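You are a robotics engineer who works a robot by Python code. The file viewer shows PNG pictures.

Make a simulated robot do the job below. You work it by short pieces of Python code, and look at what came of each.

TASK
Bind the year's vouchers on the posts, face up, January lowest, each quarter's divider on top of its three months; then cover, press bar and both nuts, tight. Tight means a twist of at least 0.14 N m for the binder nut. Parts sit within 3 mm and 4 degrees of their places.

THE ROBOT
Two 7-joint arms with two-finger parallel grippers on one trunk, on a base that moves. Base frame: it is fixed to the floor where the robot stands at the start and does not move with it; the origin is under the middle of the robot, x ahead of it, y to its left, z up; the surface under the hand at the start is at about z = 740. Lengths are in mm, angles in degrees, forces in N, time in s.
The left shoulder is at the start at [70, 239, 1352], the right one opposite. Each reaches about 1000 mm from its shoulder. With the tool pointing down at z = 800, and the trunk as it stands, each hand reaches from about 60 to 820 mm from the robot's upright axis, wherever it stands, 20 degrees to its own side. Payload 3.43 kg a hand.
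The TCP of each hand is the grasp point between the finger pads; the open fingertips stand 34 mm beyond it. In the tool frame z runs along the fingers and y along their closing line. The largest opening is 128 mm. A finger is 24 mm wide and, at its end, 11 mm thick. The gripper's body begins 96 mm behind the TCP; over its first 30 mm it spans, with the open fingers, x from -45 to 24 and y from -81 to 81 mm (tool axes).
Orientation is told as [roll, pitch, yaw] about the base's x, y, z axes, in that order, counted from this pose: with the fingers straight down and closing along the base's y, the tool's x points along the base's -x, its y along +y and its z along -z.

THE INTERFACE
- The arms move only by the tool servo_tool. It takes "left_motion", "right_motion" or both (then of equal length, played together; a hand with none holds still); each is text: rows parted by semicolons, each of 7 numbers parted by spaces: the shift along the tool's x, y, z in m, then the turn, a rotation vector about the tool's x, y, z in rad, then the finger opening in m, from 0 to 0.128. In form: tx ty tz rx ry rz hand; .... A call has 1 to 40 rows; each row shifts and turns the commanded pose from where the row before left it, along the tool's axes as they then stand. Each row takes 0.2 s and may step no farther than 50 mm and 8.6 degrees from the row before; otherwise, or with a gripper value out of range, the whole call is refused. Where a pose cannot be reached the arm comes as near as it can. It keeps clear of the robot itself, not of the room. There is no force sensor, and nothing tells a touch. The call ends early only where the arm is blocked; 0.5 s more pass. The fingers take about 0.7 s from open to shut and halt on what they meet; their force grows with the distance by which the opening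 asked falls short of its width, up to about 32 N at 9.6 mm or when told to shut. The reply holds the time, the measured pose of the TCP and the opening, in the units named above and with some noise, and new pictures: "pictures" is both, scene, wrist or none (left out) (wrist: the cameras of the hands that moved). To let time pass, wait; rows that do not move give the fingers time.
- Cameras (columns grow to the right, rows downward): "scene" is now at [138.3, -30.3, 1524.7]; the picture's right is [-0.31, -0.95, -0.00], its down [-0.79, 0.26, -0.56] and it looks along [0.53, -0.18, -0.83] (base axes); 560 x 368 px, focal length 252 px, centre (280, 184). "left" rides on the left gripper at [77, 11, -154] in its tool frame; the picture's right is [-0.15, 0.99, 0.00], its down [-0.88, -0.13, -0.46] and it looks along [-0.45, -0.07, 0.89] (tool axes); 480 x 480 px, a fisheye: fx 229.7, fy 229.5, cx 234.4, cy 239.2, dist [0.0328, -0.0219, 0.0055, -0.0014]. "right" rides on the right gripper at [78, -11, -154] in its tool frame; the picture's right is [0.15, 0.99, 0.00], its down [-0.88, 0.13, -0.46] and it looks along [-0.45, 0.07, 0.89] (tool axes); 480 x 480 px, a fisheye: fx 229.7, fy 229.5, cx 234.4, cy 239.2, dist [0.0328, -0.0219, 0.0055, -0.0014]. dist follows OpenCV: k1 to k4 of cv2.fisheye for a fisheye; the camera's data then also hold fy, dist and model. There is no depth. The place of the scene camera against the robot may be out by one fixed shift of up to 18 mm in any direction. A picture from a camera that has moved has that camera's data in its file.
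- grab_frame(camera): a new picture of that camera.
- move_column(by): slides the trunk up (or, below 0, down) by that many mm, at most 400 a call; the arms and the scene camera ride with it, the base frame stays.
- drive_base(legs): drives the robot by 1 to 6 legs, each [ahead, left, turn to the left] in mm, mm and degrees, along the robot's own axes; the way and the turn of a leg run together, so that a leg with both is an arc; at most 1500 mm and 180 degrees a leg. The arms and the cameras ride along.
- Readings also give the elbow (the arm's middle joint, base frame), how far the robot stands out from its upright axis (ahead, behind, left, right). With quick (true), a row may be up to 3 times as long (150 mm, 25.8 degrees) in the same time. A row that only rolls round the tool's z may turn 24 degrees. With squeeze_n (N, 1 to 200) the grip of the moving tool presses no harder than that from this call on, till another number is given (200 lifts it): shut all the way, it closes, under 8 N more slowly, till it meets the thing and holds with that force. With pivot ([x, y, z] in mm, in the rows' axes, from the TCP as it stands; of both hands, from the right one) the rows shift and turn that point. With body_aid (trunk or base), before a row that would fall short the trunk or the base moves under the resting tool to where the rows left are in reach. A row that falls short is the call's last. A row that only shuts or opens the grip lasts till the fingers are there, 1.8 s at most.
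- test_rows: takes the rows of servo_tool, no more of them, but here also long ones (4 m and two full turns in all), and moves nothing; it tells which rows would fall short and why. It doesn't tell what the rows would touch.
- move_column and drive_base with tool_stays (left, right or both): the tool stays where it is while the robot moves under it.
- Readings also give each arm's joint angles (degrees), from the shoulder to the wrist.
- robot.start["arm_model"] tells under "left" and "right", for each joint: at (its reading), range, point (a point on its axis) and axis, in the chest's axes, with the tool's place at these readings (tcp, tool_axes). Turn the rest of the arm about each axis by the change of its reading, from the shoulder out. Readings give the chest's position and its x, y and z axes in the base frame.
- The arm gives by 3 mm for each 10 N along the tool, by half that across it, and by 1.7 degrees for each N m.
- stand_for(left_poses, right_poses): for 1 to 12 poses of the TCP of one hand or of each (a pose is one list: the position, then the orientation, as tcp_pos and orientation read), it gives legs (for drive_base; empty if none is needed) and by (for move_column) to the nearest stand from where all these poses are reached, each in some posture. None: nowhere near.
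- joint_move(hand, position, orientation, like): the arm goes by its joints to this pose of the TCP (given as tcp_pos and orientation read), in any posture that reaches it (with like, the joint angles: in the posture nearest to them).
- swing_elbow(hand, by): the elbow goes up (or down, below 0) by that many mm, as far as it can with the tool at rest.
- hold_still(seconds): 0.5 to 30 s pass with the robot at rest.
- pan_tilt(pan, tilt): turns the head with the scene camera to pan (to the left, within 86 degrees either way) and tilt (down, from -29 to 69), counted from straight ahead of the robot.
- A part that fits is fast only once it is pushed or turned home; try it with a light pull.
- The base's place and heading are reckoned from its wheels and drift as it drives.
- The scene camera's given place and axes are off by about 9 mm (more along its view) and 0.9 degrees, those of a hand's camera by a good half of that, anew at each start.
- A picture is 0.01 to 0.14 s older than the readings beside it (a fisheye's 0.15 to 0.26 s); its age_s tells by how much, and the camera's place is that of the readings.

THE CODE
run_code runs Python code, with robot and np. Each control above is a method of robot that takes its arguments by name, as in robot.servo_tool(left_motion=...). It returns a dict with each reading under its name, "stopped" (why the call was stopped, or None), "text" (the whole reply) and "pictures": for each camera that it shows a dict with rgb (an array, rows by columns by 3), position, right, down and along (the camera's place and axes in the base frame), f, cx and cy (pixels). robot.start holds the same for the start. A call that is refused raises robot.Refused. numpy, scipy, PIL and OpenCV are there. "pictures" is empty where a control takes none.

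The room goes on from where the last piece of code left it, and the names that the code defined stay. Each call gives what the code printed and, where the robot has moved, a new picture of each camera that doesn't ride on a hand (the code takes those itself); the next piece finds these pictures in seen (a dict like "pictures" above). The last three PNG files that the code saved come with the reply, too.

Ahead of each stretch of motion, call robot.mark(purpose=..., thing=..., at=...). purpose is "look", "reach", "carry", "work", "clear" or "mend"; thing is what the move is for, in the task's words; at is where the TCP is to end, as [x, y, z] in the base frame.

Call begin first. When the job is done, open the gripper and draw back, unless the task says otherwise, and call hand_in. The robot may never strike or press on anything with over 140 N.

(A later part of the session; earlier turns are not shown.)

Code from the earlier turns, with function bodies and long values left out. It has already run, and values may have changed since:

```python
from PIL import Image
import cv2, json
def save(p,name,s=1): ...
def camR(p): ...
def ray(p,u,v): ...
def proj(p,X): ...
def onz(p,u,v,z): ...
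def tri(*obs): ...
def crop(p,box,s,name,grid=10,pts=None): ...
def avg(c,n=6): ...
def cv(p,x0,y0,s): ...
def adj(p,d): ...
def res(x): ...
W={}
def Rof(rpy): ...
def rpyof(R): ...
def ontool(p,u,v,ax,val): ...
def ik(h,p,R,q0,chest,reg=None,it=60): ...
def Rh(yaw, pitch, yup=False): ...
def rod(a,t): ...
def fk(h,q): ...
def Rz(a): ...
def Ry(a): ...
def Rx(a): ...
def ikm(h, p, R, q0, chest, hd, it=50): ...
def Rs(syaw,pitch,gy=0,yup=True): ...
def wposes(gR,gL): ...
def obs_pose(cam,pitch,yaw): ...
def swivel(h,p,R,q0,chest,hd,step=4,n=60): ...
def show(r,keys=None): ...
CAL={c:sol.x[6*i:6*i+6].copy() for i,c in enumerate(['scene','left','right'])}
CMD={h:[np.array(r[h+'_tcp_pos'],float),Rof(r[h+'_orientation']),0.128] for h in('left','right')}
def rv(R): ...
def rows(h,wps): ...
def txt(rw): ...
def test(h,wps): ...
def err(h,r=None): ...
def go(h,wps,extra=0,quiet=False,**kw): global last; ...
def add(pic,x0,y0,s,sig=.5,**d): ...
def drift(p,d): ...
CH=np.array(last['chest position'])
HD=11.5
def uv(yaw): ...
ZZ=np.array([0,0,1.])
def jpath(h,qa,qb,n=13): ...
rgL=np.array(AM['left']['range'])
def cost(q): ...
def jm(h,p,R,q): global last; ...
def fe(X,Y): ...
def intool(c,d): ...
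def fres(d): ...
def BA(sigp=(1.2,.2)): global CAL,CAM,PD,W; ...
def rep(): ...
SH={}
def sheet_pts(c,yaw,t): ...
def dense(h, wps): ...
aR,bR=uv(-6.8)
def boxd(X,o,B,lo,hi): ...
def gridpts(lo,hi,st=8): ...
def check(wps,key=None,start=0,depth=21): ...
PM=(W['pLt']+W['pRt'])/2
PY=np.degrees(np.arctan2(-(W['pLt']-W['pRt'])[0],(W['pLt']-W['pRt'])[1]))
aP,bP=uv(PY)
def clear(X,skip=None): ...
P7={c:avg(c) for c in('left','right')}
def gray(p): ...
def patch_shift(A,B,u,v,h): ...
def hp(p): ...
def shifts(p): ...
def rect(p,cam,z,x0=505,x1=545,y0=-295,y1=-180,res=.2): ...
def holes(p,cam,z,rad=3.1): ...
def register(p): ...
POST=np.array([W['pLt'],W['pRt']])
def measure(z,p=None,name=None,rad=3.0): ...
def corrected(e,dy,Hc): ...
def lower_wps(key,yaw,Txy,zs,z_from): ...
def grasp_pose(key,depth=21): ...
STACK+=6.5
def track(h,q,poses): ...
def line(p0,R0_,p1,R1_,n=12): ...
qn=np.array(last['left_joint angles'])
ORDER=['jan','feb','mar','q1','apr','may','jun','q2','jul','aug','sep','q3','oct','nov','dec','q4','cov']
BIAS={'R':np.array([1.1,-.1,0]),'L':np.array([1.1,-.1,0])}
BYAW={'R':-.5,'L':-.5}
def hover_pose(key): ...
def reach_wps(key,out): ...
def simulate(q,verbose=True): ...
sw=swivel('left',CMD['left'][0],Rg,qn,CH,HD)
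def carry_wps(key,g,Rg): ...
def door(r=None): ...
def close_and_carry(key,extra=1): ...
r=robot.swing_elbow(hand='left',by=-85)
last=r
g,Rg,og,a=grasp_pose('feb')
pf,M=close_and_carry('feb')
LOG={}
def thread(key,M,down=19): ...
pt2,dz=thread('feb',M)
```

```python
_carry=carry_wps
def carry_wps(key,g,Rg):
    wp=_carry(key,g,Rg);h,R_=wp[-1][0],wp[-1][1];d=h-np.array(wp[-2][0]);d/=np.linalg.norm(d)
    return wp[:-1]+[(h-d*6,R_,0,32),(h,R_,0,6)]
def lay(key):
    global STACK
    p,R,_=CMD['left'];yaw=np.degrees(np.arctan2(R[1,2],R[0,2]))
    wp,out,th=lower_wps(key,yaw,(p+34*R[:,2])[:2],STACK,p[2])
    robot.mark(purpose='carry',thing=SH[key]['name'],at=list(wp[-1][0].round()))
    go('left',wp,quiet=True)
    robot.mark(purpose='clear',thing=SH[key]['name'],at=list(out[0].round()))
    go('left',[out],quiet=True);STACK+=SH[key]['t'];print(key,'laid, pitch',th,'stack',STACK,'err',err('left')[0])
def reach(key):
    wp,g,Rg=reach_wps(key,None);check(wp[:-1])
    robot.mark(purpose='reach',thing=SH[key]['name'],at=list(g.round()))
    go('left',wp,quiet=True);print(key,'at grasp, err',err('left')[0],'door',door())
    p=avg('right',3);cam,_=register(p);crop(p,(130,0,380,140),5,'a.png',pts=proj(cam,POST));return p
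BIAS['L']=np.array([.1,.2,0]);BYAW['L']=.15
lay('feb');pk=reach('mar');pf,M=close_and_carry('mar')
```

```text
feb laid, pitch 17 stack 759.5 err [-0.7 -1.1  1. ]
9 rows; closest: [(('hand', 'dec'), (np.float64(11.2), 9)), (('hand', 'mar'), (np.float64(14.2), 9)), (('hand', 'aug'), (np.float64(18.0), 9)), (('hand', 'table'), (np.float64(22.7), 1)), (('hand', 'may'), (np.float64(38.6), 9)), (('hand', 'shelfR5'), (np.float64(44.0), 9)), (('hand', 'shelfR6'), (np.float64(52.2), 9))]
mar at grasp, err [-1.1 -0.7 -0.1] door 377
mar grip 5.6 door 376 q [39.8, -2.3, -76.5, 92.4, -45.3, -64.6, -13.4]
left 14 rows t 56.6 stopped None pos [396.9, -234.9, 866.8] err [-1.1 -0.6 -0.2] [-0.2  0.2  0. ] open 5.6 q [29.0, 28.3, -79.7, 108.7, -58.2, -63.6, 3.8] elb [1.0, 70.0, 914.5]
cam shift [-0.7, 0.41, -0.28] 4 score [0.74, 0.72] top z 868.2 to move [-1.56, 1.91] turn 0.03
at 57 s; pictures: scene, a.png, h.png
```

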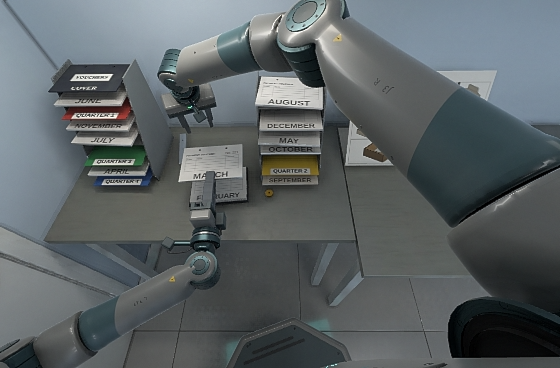

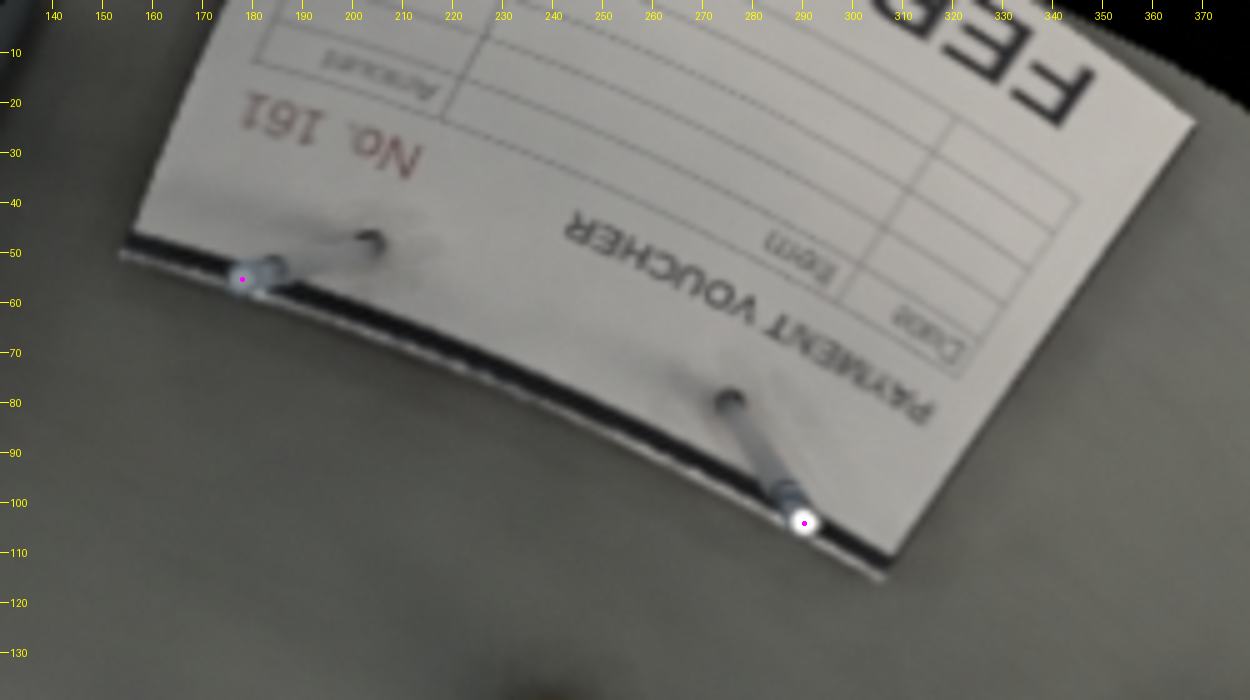

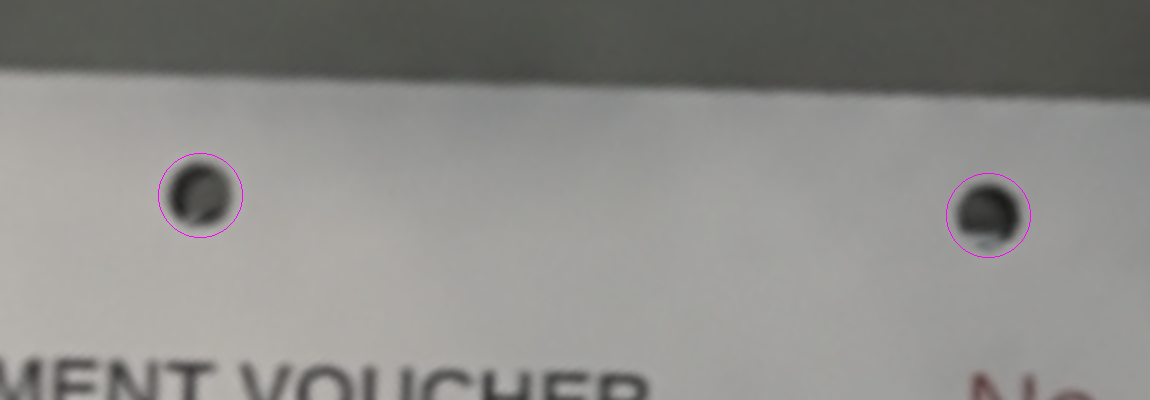

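```python
def place(key,M):
    p,dz=thread(key,M)
    if dz>7:raise RuntimeError('not threaded?')
    lay(key)
def reach(key):
    wp,g,Rg=reach_wps(key,None)
    robot.mark(purpose='reach',thing=SH[key]['name'],at=list(g.round()))
    go('left',wp,quiet=True);print(key,'at grasp, err',err('left')[0],'door',door())
    p=avg('right',3);cam,_=register(p);crop(p,(130,0,380,140),5,'a.png',pts=proj(cam,POST));return p
def reach_wps(key,out):
    g,Rg,og,a=grasp_pose(key);lev=SH[key]['lev']
    return [(g-a*(82 if lev<5 else 105),Rg,og,46,35),(g-a*35,Rg,og,28),(g,Rg,og,14)],g,Rg
# dry check of the ways in to all remaining sheets
keep=list(CMD['left']);zs=STACK;ins={k:v['in'] for k,v in SH.items()}
for k0,k1 in zip(ORDER[2:-1],ORDER[3:]):
    SH[k0]['in']=False;h,R_=hover_pose(k0);wl,out,th=lower_wps(k0,PY,(h+34*R_[:,2])[:2],zs,850);zs+=SH[k0]['t']
    CMD['left']=[out[0],out[1],out[2]/1000];print(k1,end=' ');check(reach_wps(k1,None)[0][:-1])
CMD['left']=keep
for k in ins:SH[k]['in']=ins[k]
place('mar',M);pk=reach('q1');pf,M=close_and_carry('q1')
```

```text
q1 11 rows; closest: [(('hand', 'nov'), (np.float64(11.8), 11)), (('hand', 'q1'), (np.float64(14.6), 11)), (('hand', 'table'), (np.float64(20.3), 1)), (('hand', 'jun'), (np.float64(31.2), 11)), (('hand', 'jul'), (np.float64(39.6), 11)), (('hand', 'shelfL5'), (np.float64(44.2), 11)), (('hand', 'shelfL6'), (np.float64(52.3), 11))]
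apr 9 rows; closest: [(('hand', 'apr'), (np.float64(13.8), 9)), (('hand', 'q4'), (np.float64(14.5), 9)), (('hand', 'table'), (np.float64(15.1), 7)), (('hand', 'q3'), (np.float64(28.1), 9)), (('hand', 'shelfL0'), (np.float64(45.3), 9)), (('hand', 'shelfL1'), (np.float64(54.6), 9)), (('hand', 'shelfL2'), (np.float64(66.6), 9))]
may 7 rows; closest: [(('hand', 'may'), (np.float64(14.2), 7)), (('hand', 'oct'), (np.float64(15.0), 7)), (('hand', 'table'), (np.float64(19.4), 1)), (('hand', 'dec'), (np.float64(39.3), 7)), (('hand', 'shelfR3'), (np.float64(52.9), 7)), (('hand', 'q2'), (np.float64(57.9), 3)), (('hand', 'shelfR2'), (np.float64(62.2), 7))]
jun 11 rows; closest: [(('hand', 'jun'), (np.float64(14.2), 11)), (('hand', 'table'), (np.float64(22.0), 1)), (('hand', 'cov'), (np.float64(28.9), 11)), (('hand', 'shelfL6'), (np.float64(42.7), 11)), (('hand', 'nov'), (np.float64(43.2), 11)), (('hand', 'shelfL7'), (np.float64(49.6), 11)), (('hand', 'jul'), (np.float64(56.8), 7))]
q2 7 rows; closest: [(('hand', 'sep'), (np.float64(9.7), 7)), (('hand', 'table'), (np.float64(13.4), 5)), (('hand', 'q2'), (np.float64(14.3), 7)), (('hand', 'shelfR0'), (np.float64(44.4), 7)), (('hand', 'shelfR1'), (np.float64(53.5), 7)), (('hand', 'oct'), (np.float64(62.1), 7)), (('hand', 'shelfR2'), (np.float64(66.9), 7))]
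jul 10 rows; closest: [(('hand', 'jul'), (np.float64(14.2), 10)), (('hand', 'table'), (np.float64(14.8), 1)), (('hand', 'nov'), (np.float64(38.2), 10)), (('hand', 'q3'), (np.float64(47.7), 10)), (('hand', 'shelfL3'), (np.float64(48.6), 10)), (('hand', 'shelfL4'), (np.float64(58.9), 10)), (('hand', 'shelfL2'), (np.float64(59.9), 10))]
aug 9 rows; closest: [(('hand', 'aug'), (np.float64(14.2), 9)), (('hand', 'table'), (np.float64(24.6), 1)), (('hand', 'dec'), (np.float64(44.2), 9)), (('hand', 'shelfR6'), (np.float64(51.4), 9)), (('hand', 'shelfR7'), (np.float64(59.3), 9)), (('hand', 'shelfR5'), (np.float64(62.3), 9)), (('hand', 'oct'), (np.float64(71.3), 4))]
sep 7 rows; closest: [(('hand', 'table'), (np.float64(8.0), 7)), (('hand', 'sep'), (np.float64(12.0), 7)), (('hand', 'shelfR0'), (np.float64(52.3), 7)), (('hand', 'shelfR1'), (np.float64(62.4), 7)), (('hand', 'shelfR2'), (np.float64(86.2), 7)), (('hand', 'oct'), (np.float64(91.8), 7)), (('hand', 'wallR-1+1'), (np.float64(97.9), 7))]
q3 9 rows; closest: [(('hand', 'q3'), (np.float64(14.6), 9)), (('hand', 'table'), (np.float64(16.9), 1)), (('hand', 'shelfL1'), (np.float64(44.2), 9)), (('hand', 'q4'), (np.float64(45.9), 9)), (('hand', 'shelfL2'), (np.float64(54.1), 9)), (('hand', 'shelfL0'), (np.float64(57.6), 9)), (('hand', 'shelfL3'), (np.float64(68.8), 9))]
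oct 7 rows; closest: [(('hand', 'oct'), (np.float64(14.2), 7)), (('hand', 'table'), (np.float64(24.3), 1)), (('hand', 'shelfR2'), (np.float64(43.9), 7)), (('hand', 'shelfR3'), (np.float64(53.9), 7)), (('hand', 'shelfR1'), (np.float64(57.1), 7)), (('hand', 'dec'), (np.float64(60.0), 7)), (('hand', 'shelfR4'), (np.float64(68.1), 7))]
nov 11 rows; closest: [(('hand', 'nov'), (np.float64(14.2), 11)), (('hand', 'table'), (np.float64(30.3), 1)), (('hand', 'shelfL4'), (np.float64(40.3), 11)), (('hand', 'shelfL5'), (np.float64(49.8), 11)), (('hand', 'shelfL3'), (np.float64(55.7), 11)), (('hand', 'shelfL6'), (np.float64(62.1), 11)), (('hand', 'wallL3+1'), (np.float64(79.4), 11))]
dec 8 rows; closest: [(('hand', 'dec'), (np.float64(14.2), 8)), (('hand', 'table'), (np.float64(39.6), 1)), (('hand', 'shelfR4'), (np.float64(43.4), 8)), (('hand', 'shelfR5'), (np.float64(53.4), 8)), (('hand', 'shelfR3'), (np.float64(56.9), 8)), (('hand', 'shelfR6'), (np.float64(65.8), 8)), (('hand', 'shelfR2'), (np.float64(84.6), 8))]
q4 9 rows; closest: [(('hand', 'table'), (np.float64(6.1), 9)), (('hand', 'q4'), (np.float64(12.6), 9)), (('hand', 'shelfL0'), (np.float64(51.8), 9)), (('hand', 'shelfL1'), (np.float64(63.8), 9)), (('hand', 'shelfL2'), (np.float64(88.9), 9)), (('hand', 'wallL-1+1'), (np.float64(95.1), 9)), (('hand', 'wallL0+1'), (np.float64(96.6), 9))]
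cov 11 rows; closest: [(('hand', 'cov'), (np.float64(14.4), 11)), (('hand', 'shelfL7'), (np.float64(40.5), 11)), (('hand', 'shelfL8'), (np.float64(47.3), 11)), (('hand', 'table'), (np.float64(51.9), 1)), (('hand', 'shelfL6'), (np.float64(57.0), 11)), (('hand', 'wallL6+1'), (np.float64(83.2), 11)), (('hand', 'wallL7+1'), (np.float64(83.4), 11))]
bias ([-0.5, 1.8], np.float64(-0.47))
cam shift [-0.96, 0.4, -0.16] 4 score [0.29, 0.2] top z 851.2 to move [0.9, 0.92] turn 0.21
threaded? top z expected 851.3 seen 851.2
mar laid, pitch 14 stack 766.0 err [ 0.4  0.5 -0.8]
q1 at grasp, err [-0.6 -0.1 -0.6] door 62
q1 grip 0.8 door 64 q [46.0, 48.5, -64.7, 88.1, -57.8, -20.1, 31.9]
left 16 rows t 69.1 stopped None pos [398.2, -234.7, 866.2] err [ 1.2 -0.7  1.5] [ 0.1 -0.  -0.1] open 0.8 q [26.1, 27.5, -76.1, 108.3, -59.5, -61.5, 2.0] elb [-10.8, 60.3, 906.5]
cam shift [-0.6, -0.05, -0.11] 4 score [0.33, 0.28] top z 868.7 to move [0.02, -0.13] turn -0.25
at 69 s; pictures: scene, t.png, a.png, h.png
```

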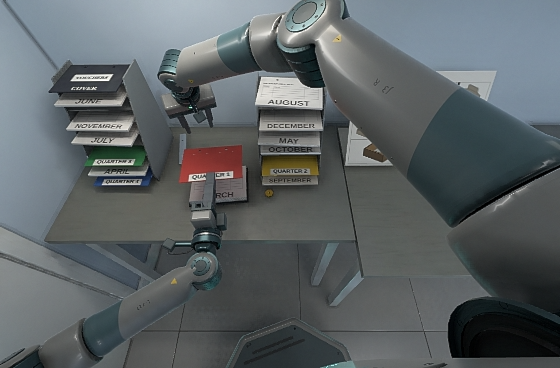

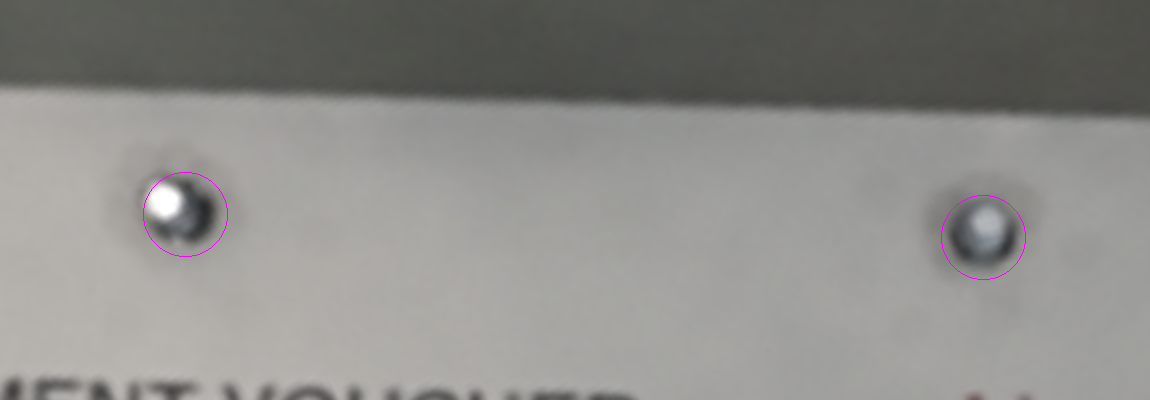

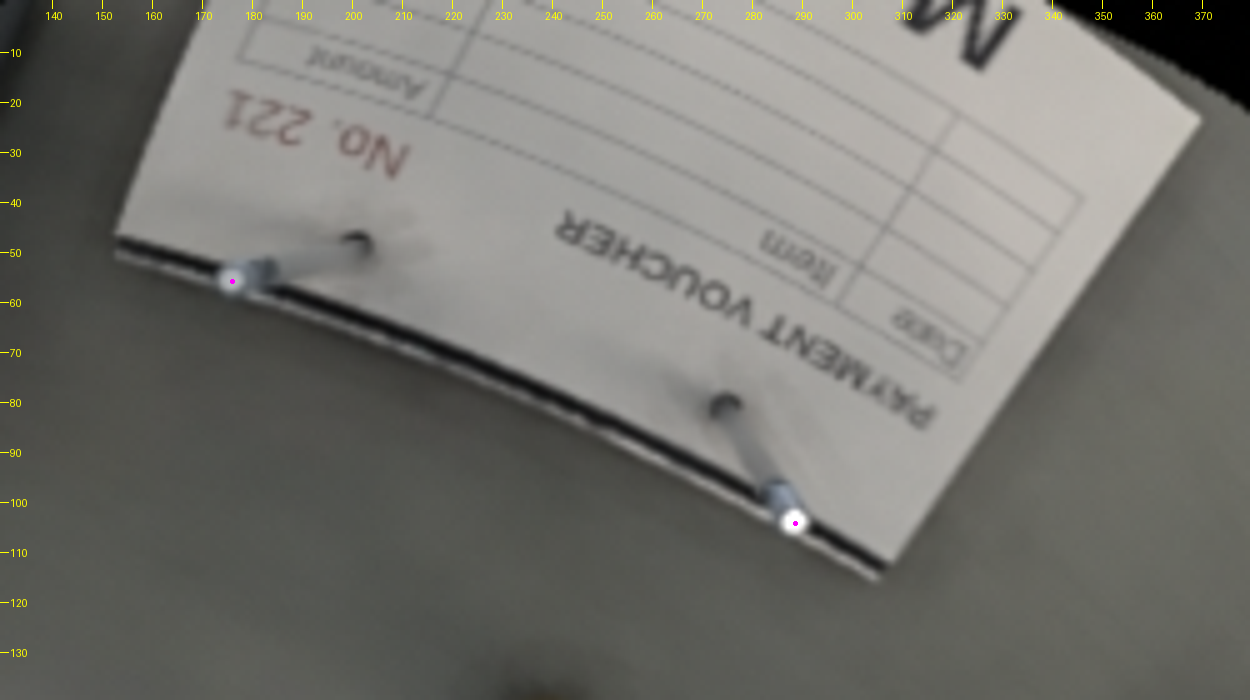

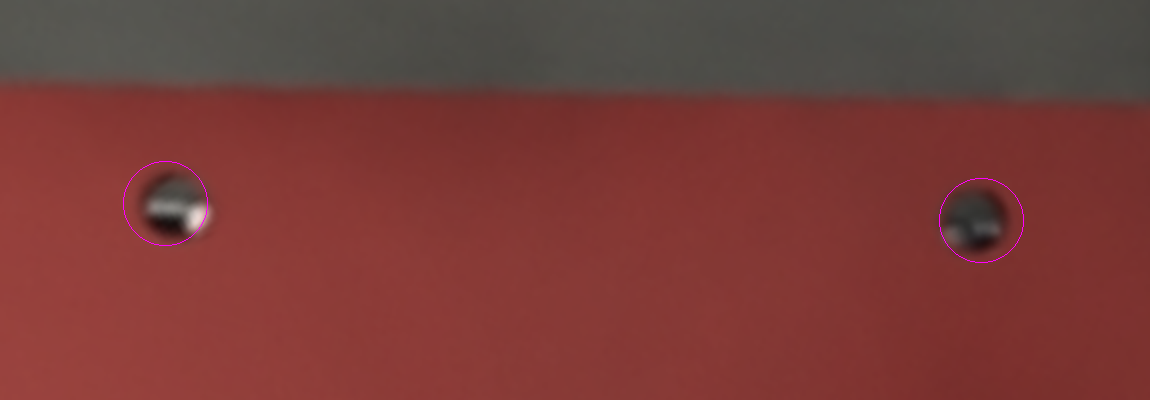

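```python
def holes(p,cam,z,rad=3.1):
    im,xs,ys=rect(p,cam,z);out=[];f=im.astype(np.float32)+8
    ch=np.log(f);lum=ch.mean(2);col=ch-lum[...,None]
    n=22;yy,xx=np.mgrid[-n:n+1,-n:n+1]*.2;rr=np.hypot(xx,yy)
    K=np.exp(-((rr-rad-.7)/.45)**2);K/=K.sum();K2=np.exp(-((rr-rad+.7)/.45)**2);K=(K-K2/K2.sum()).astype(np.float32)
    for k,P_ in enumerate(POST):
        m=(np.abs(xs-P_[0])<8)[:,None]&(np.abs(ys-P_[1])<10)[None]
        c0=np.median(col[m],0);l0=np.median(lum[m]);sat=np.linalg.norm(c0)
        if sat>.25: D=np.clip(np.linalg.norm(col-c0,axis=2)/sat,0,.8)
        else: D=np.clip(np.abs(lum-l0),0,.7)
        C=cv2.filter2D(-D,-1,K)
        i,j=np.unravel_index(np.where(m,C,-9).argmax(),C.shape)
        di=.5*(C[i-1,j]-C[i+1,j])/(C[i-1,j]-2*C[i,j]+C[i+1,j]);dj=.5*(C[i,j-1]-C[i,j+1])/(C[i,j-1]-2*C[i,j]+C[i,j+1])
        out.append(np.array([xs[i]-.2*di,ys[j]-.2*dj,z,C[i,j]]))
    return np.array(out),im,xs,ys
measure(873.5,P7['right'])
M=measure(CMD['left'][0][2]+.9,pf,'h.png')
```

```text
cam shift [-0.81, 0.52, -0.49] 4 score [0.56, 0.61] top z 870.9 to move [1.16, -1.28] turn -0.53
cam shift [-0.6, -0.05, -0.11] 4 score [0.51, 0.53] top z 864.0 to move [-0.67, 0.02] turn -0.3
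at 69 s; pictures: h.png
```

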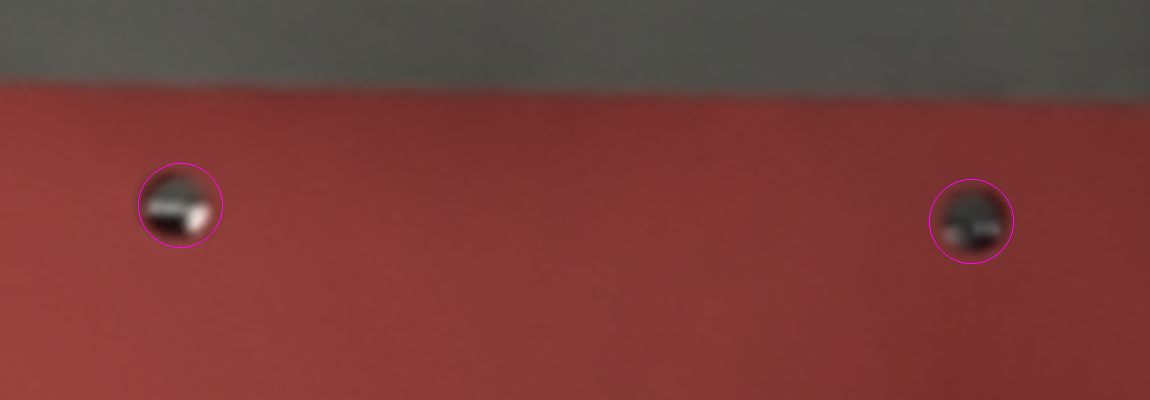

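```python
def place(key,M):
    p,dz=thread(key,M,down=19 if SH[key]['t']>5 else 15)
    if dz>7:raise RuntimeError('not threaded?')
    lay(key)
BIAS['R']=np.array([.3,1.0,0]);BYAW['R']=-.5
BIAS['L']=np.array([-.2,.2,0]);BYAW['L']=0
place('q1',M);pk=reach('apr');pf,M=close_and_carry('apr')
```

```text
bias ([-0.6, 0.9], np.float64(-0.15))
cam shift [-0.99, 0.41, -0.29] 4 score [0.44, 0.56] top z 851.4 to move [0.05, 0.42] turn -0.01
threaded? top z expected 850.6 seen 851.4
q1 laid, pitch 13 stack 767.8 err [-1.6  0.1  2.6]
apr at grasp, err [-0.5 -0.5 -0.5] door 82
apr grip 5.6 door 86 q [34.7, 46.7, -68.4, 79.5, -87.4, -27.1, 58.2]
left 16 rows t 81.2 stopped None pos [396.3, -233.8, 867.8] err [-0.4  0.2  0.8] [-0.1  0.1 -0.3] open 5.7 q [23.8, 27.4, -72.8, 108.9, -59.7, -58.8, 0.5] elb [-22.4, 56.3, 895.7]
cam shift [-0.66, 0.05, -0.34] 4 score [0.54, 0.57] top z 869.4 to move [2.0, -3.51] turn 0.43
at 81 s; pictures: scene, t.png, a.png, h.png
```

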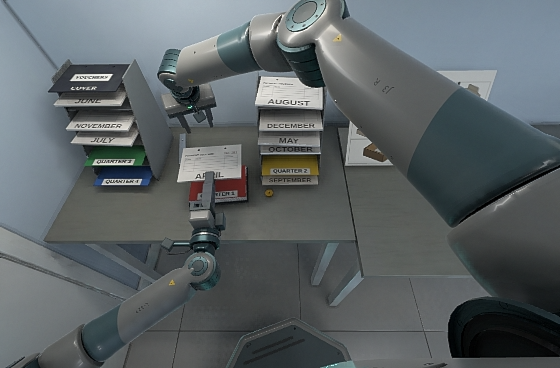

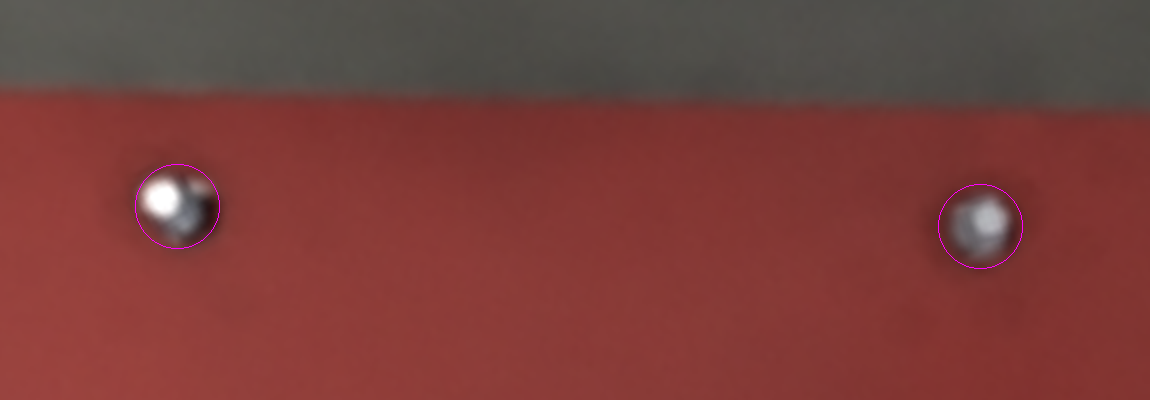

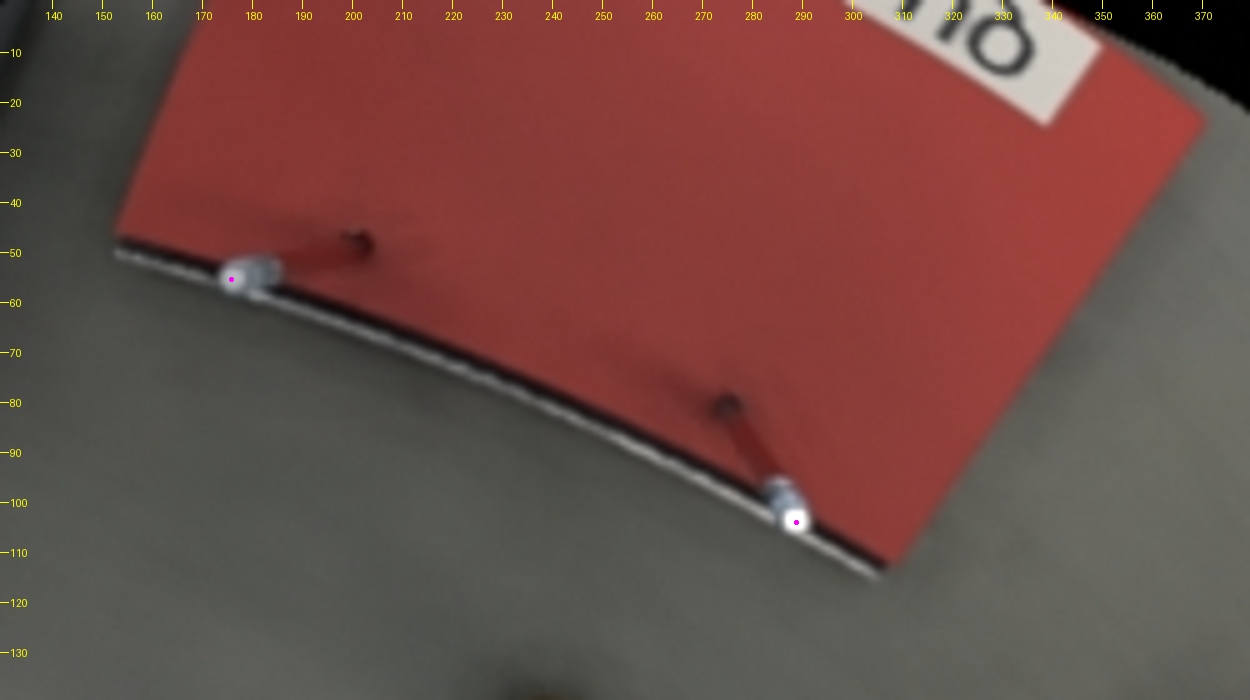

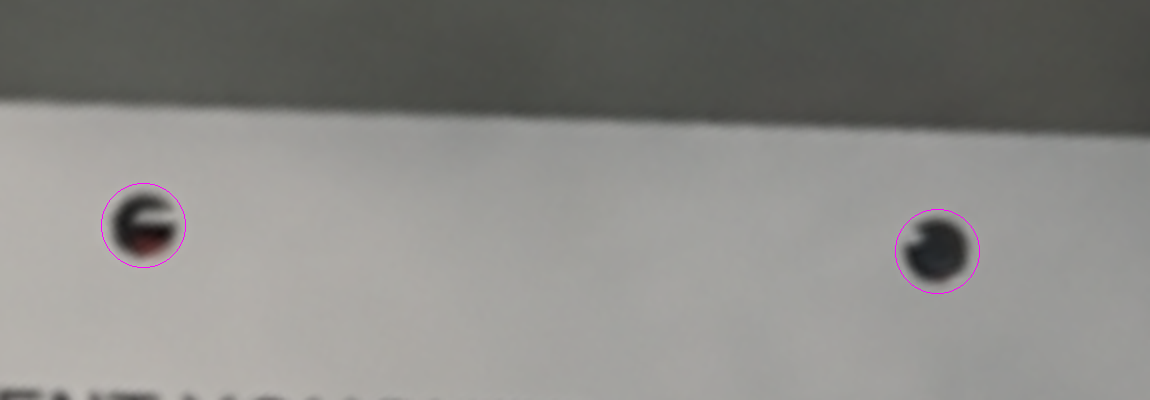

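```python
IMS=[]
def keepim(n,s=.5):
    I=Image.open(n).convert('RGB');IMS.append(I.resize((int(I.width*s),int(I.height*s)),Image.LANCZOS))
def montage(name='m.png'):
    if not IMS:return
    rows_=[IMS[i:i+3] for i in range(0,len(IMS),3)];Hh=[max(i.height for i in r_) for r_ in rows_]
    I=Image.new('RGB',(max(sum(i.width for i in r_) for r_ in rows_),sum(Hh)));y=0
    for r_,h_ in zip(rows_,Hh):
        x=0
        for i in r_:I.paste(i,(x,y));x+=i.width
        y+=h_
    I.save(name);IMS.clear()
import os
def step(k0,k1):
    global M,pf,pk
    if min(M[3])<.3 or abs(M[2][0,2]-(CMD['left'][0][2]+SH[k0]['t']/2-1.8))>3.5:raise RuntimeError('doubtful hole reading')
    place(k0,M);keepim('t.png',.45);pk=reach(k1);keepim('a.png',.45);pf,M=close_and_carry(k1);keepim('h.png',.45)
def finish():
    montage()
    for n in('t.png','a.png','h.png'):
        if os.path.exists(n):os.remove(n)
try:
    step('apr','may');step('may','jun')
finally: finish()
```

```text
bias ([1.8, -4.2], np.float64(0.43))
cam shift [-1.45, 0.27, 0.42] 4 score [0.45, 0.47] top z 863.8 to move [-2.52, 3.94] turn -0.34
threaded? top z expected 851.3 seen 863.8
Traceback (most recent call last):
  File "code41", line 24, in <module>
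    step('apr','may');step('may','jun')
    ~~~~^^^^^^^^^^^^^
  File "code41", line 18, in step
    place(k0,M);keepim('t.png',.45);pk=reach(k1);keepim('a.png',.45);pf,M=close_and_carry(k1);keepim('h.png',.45)
    ~~~~~^^^^^^
  File "code40", line 4, in place
    if dz>7:raise RuntimeError('not threaded?')
            ^^^^^^^^^^^^^^^^^^^^^^^^^^^^^^^^^^^
RuntimeError: not threaded?
at 83 s; pictures: scene
```

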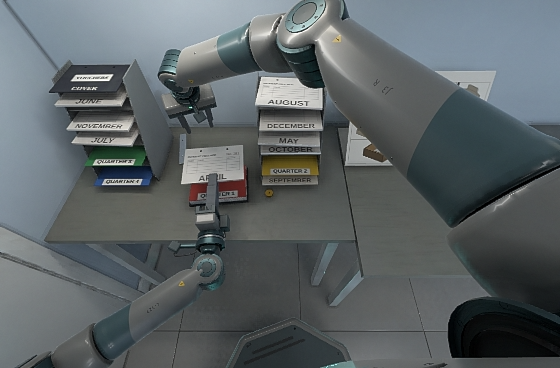

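```python
pa={c:avg(c,3) for c in('left','right')}
print(last['time'],err('left'),last['left_opening'],pa['right']['age_s'],pf['age_s'])
Mx=measure(863.5,pa['right'],'h.png')
crop(pa['left'],(120,40,360,320),3.5,'b.png',pts=proj(adj(pa['left'],CAL['left']),[W['pLt'],W['pRt'],W['pLb'],W['pRb'],W['bFL'],W['bBL']]))
```

```text
82.8 (array([-0.3,  0.6,  4. ]), array([-0.1, -1.9,  0.1])) 6.2 0.212 0.225
cam shift [-1.44, 0.27, 0.4] 4 score [0.54, 0.58] top z 863.6 to move [-2.57, 3.99] turn -0.36
at 83 s; pictures: h.png, b.png
```

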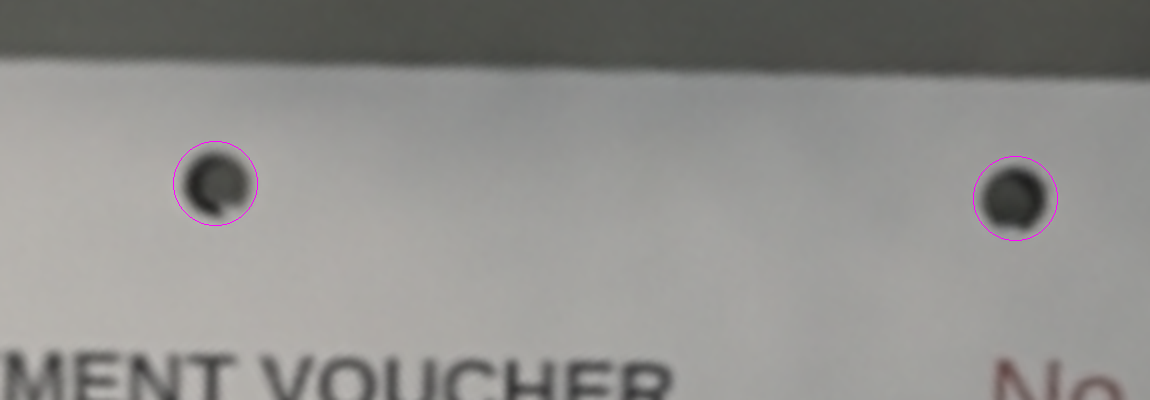

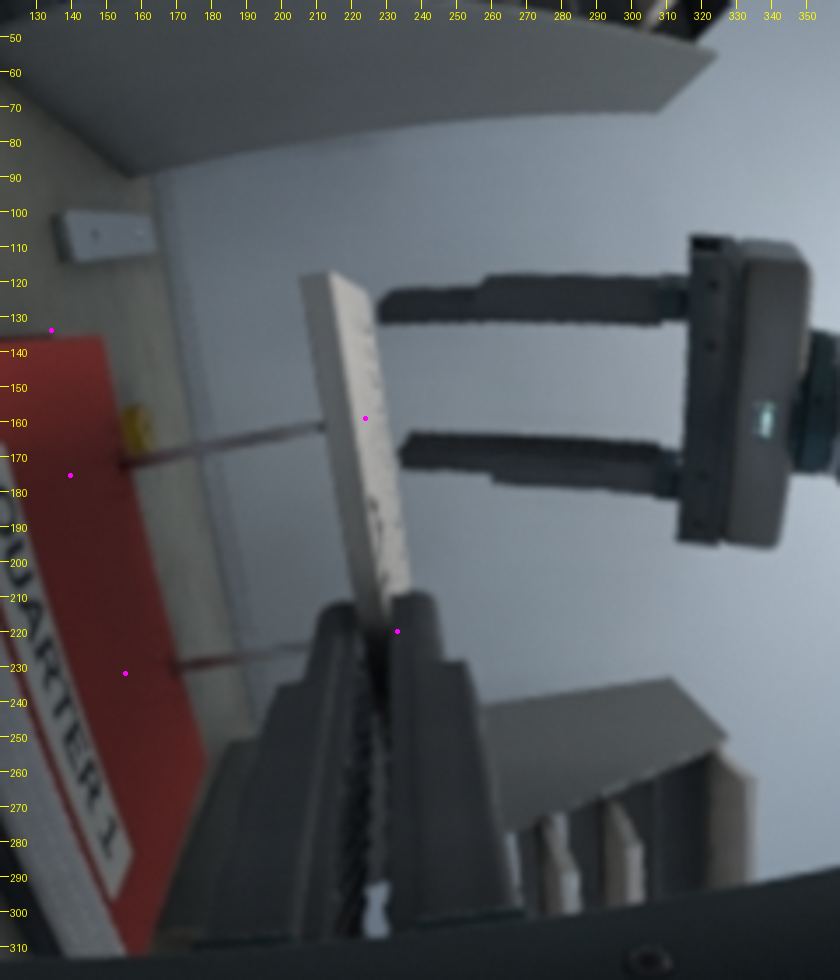

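```python
p,R,_=CMD['left'];q,Q=corrected(Mx[0]*[.9,1],Mx[1],Mx[2])
robot.mark(purpose='mend',thing=SH['apr']['name'],at=list((q+ZZ*19).round()))
go('left',[(p+ZZ*15,None,0,8),(q+ZZ*19,Q,0,4)],extra=3)
pf=avg('right',4);M=measure(CMD['left'][0][2]+3.25,pf,'h.png')
```

```text
left 7 rows t 84.3 stopped None pos [395.9, -234.6, 866.7] err [-0.5 -0.9 -0.3] [-0.2  0.1  0.3] open 5.5 q [23.7, 27.0, -72.8, 108.8, -59.7, -59.6, 0.2] elb [-20.7, 54.9, 900.2]
cam shift [-0.85, 0.42, -0.19] 4 score [0.54, 0.59] top z 869.2 to move [-0.37, -0.44] turn -0.3
at 84 s; pictures: scene, h.png
```

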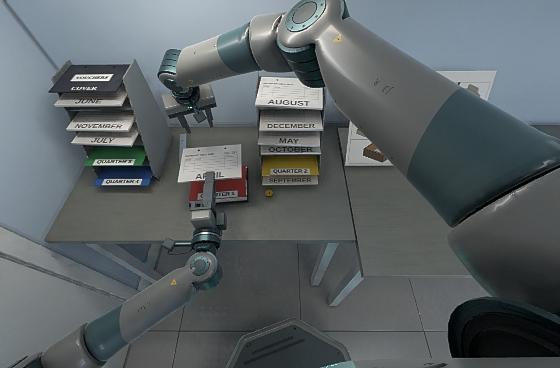

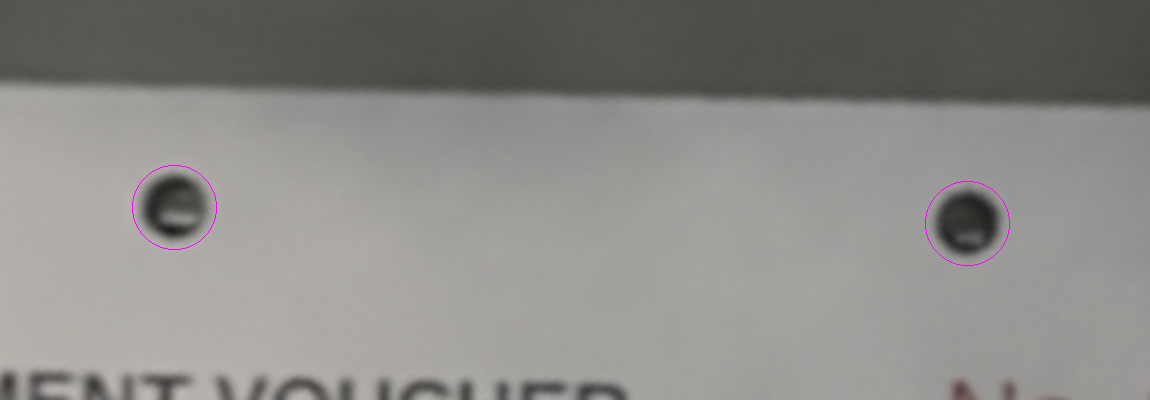

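```python
_cc=close_and_carry
def close_and_carry(key): return _cc(key,extra=3)
BIAS['R']=np.array([.3,.8,0]);BYAW['R']=-.3
BIAS['L']=np.array([-.5,.4,0]);BYAW['L']=-.1
try:
    step('apr','may');step('may','jun')
finally: finish()
```

```text
bias ([-0.8, 0.8], np.float64(-0.24))
cam shift [-1.06, 0.38, -0.23] 4 score [0.38, 0.3] top z 850.9 to move [0.96, 0.06] turn 0.33
threaded? top z expected 851.3 seen 850.9
apr laid, pitch 11 stack 774.3 err [ 1.   0.8 -0.4]
may at grasp, err [-0.8  1.2 -0.2] door 365
may grip 5.7 door 365 q [31.8, 1.5, -76.5, 92.3, -53.8, -58.0, -9.1]
left 15 rows t 96.9 stopped None pos [397.2, -234.9, 867.1] err [-0.  -1.5  0.1] [-0.   0.   0.1] open 5.7 q [25.0, 27.6, -74.5, 108.6, -59.6, -60.1, 1.4] elb [-18.5, 57.2, 903.4]
cam shift [-0.94, 0.35, -0.3] 4 score [0.56, 0.6] top z 868.5 to move [0.03, 0.64] turn 0.38
bias ([0.3, 0.6], np.float64(0.08))
cam shift [-0.99, 0.63, -0.29] 4 score [0.38, 0.22] top z 851.2 to move [1.08, 1.1] turn 0.21
threaded? top z expected 851.3 seen 851.2
may laid, pitch 9 stack 780.8 err [-0.7 -0.8  1.1]
jun at grasp, err [-0.5 -1.4 -1.1] door 60
jun grip 5.6 door 61 q [47.6, 48.0, -61.8, 89.6, -44.4, -18.8, 18.3]
left 18 rows t 109.3 stopped None pos [396.0, -234.7, 868.6] err [-0.4 -0.9  1.6] [-0.2  0.1 -0.4] open 5.6 q [23.3, 27.2, -72.3, 108.9, -59.8, -58.4, 0.0] elb [-24.9, 55.9, 897.3]
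cam shift [-0.75, 0.37, -0.37] 4 score [0.57, 0.57] top z 869.2 to move [-2.0, 2.81] turn 0.27
at 109 s; pictures: scene, m.png
```

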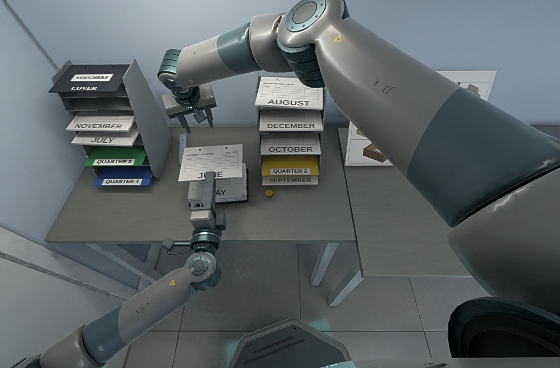

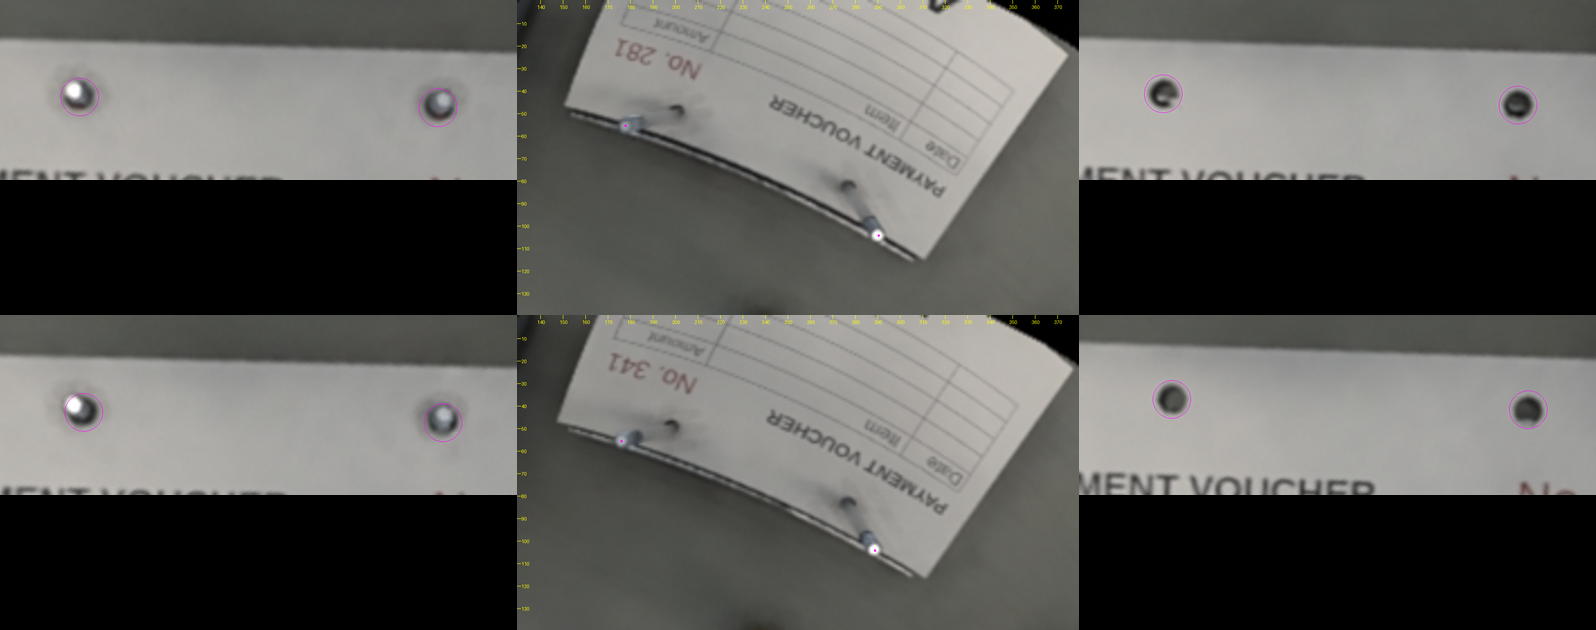

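```python
last=robot.hold_still(seconds=.5);print(err('left'))
pf=avg('right',4);M=measure(CMD['left'][0][2]+3.25,pf,'h.png')
```

```text
(array([-1.4, -0.5,  0.5]), array([-0.2,  0.1, -0.4]))
cam shift [-0.82, 0.28, -0.28] 4 score [0.57, 0.57] top z 869.4 to move [-1.89, 2.56] turn 0.26
at 110 s; pictures: scene, h.png
```

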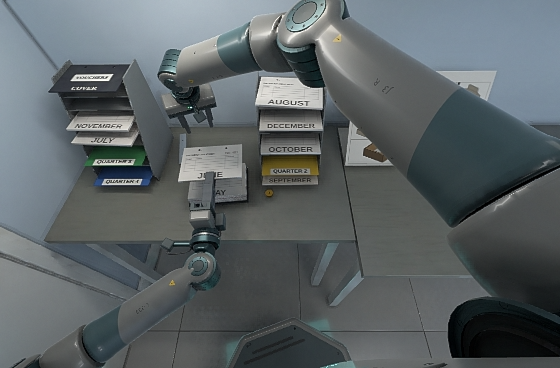

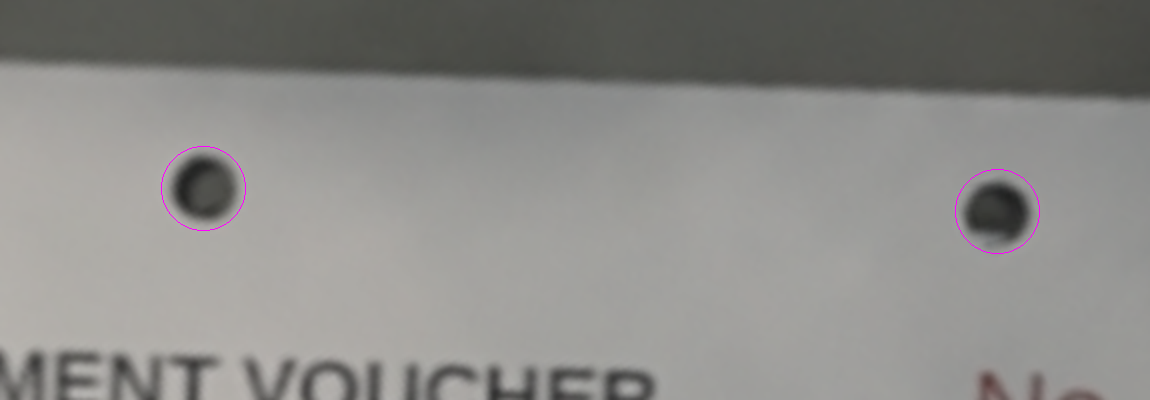

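```python
try:
    step('jun','q2');step('q2','jul')
finally: finish()
```

```text
bias ([-2.4, 2.4], np.float64(0.16))
cam shift [-0.93, 0.47, -0.4] 4 score [0.35, 0.27] top z 850.7 to move [0.53, -0.49] turn -0.04
threaded? top z expected 851.3 seen 850.7
jun laid, pitch 6 stack 787.3 err [-0.1 -0.3  0.2]
q2 at grasp, err [-0.1 -2.  -0. ] door 398
q2 grip 1.2 door 399 q [24.5, -0.6, -77.4, 82.3, -62.6, -57.4, -0.8]
left 16 rows t 121.8 stopped None pos [396.0, -234.4, 863.5] err [-1.2 -1.  -1.2] [0.  0.1 0.1] open 0.9 q [24.1, 27.4, -73.4, 108.6, -59.7, -59.3, 0.7] elb [-24.1, 57.6, 898.9]
cam shift [-0.96, 0.27, -0.27] 4 score [0.49, 0.42] top z 863.1 to move [1.27, -0.32] turn 0.18
bias ([1.6, 0.1], np.float64(-0.12))
cam shift [-1.08, 0.45, -0.17] 4 score [0.45, 0.49] top z 851.9 to move [-0.04, 0.3] turn 0.1
threaded? top z expected 850.6 seen 851.9
q2 laid, pitch 4 stack 789.0999999999999 err [-1.6  0.3  0.1]
jul at grasp, err [-0.8 -1.2 -0.6] door 70
jul grip 5.8 door 70 q [38.7, 48.7, -62.9, 84.5, -85.8, -20.0, 56.4]
left 17 rows t 133.3 stopped None pos [395.3, -235.5, 867.1] err [-1.1 -1.7  0.1] [ 0.1  0.2 -0.2] open 5.8 q [23.0, 27.1, -71.9, 108.8, -60.0, -58.1, -0.3] elb [-26.6, 54.5, 894.1]
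cam shift [-1.11, 0.56, -0.14] 4 score [0.54, 0.53] top z 868.2 to move [-0.75, 2.08] turn 0.72
at 133 s; pictures: scene, m.png
```

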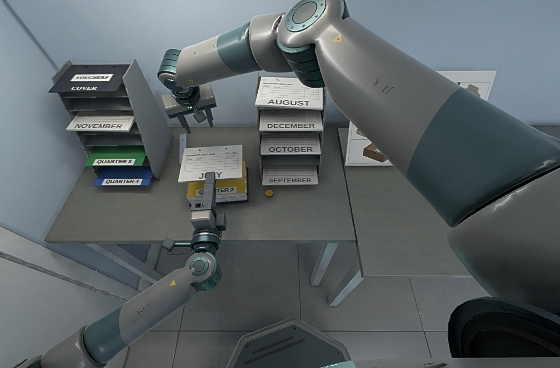

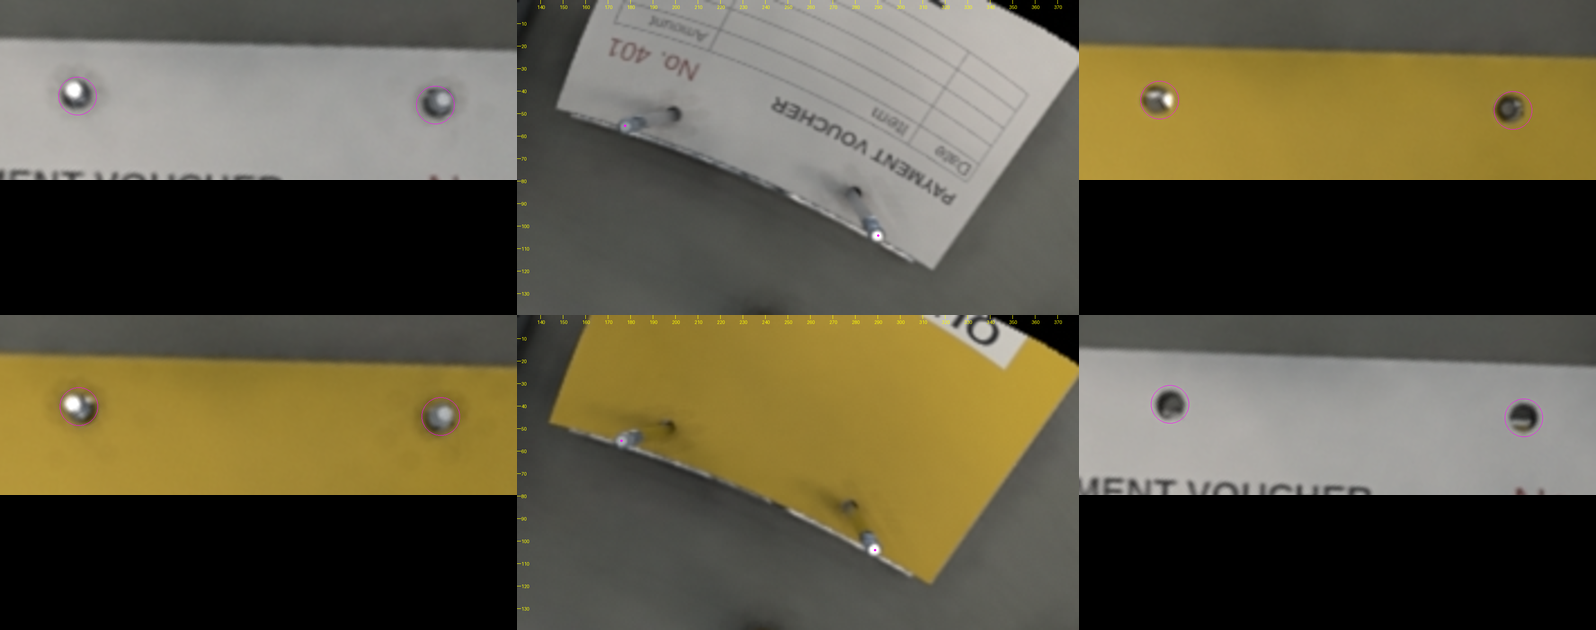

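```python
pl=avg('left',3);Lc=adj(pl,CAL['left'])
cs=[PM-aP*113.5+bP*y+aP*x for x,y in((0,88),(126,88),(0,0),(126,-88),(0,-88))]
crop(pl,(60,90,260,320),4.5,'b.png',pts=proj(Lc,[np.r_[c[:2],z] for c in cs for z in(STACK,746.5)]))
try:
    step('jul','aug')
finally: finish()
```

```text
bias ([-1.3, 0.9], np.float64(0.62))
cam shift [-0.85, 0.11, -0.07] 4 score [0.3, 0.27] top z 849.6 to move [-0.09, -0.71] turn -0.52
threaded? top z expected 851.3 seen 849.6
jul laid, pitch 3 stack 795.5999999999999 err [-1.6  0.3  0.5]
aug at grasp, err [-1.3  1.5 -1.2] door 362
aug grip 5.8 door 362 q [39.6, 0.0, -71.5, 97.9, -39.9, -59.0, -20.7]
left 17 rows t 146.2 stopped None pos [395.4, -235.2, 867.0] err [-1.8 -1.8 -0. ] [-0.3  0.2  0. ] open 5.8 q [24.2, 27.5, -73.5, 108.8, -59.6, -59.3, 0.8] elb [-17.7, 57.0, 900.3]
cam shift [-0.92, 0.32, -0.33] 4 score [0.52, 0.53] top z 868.2 to move [0.37, 1.54] turn 0.63
at 146 s; pictures: scene, b.png, m.png
```

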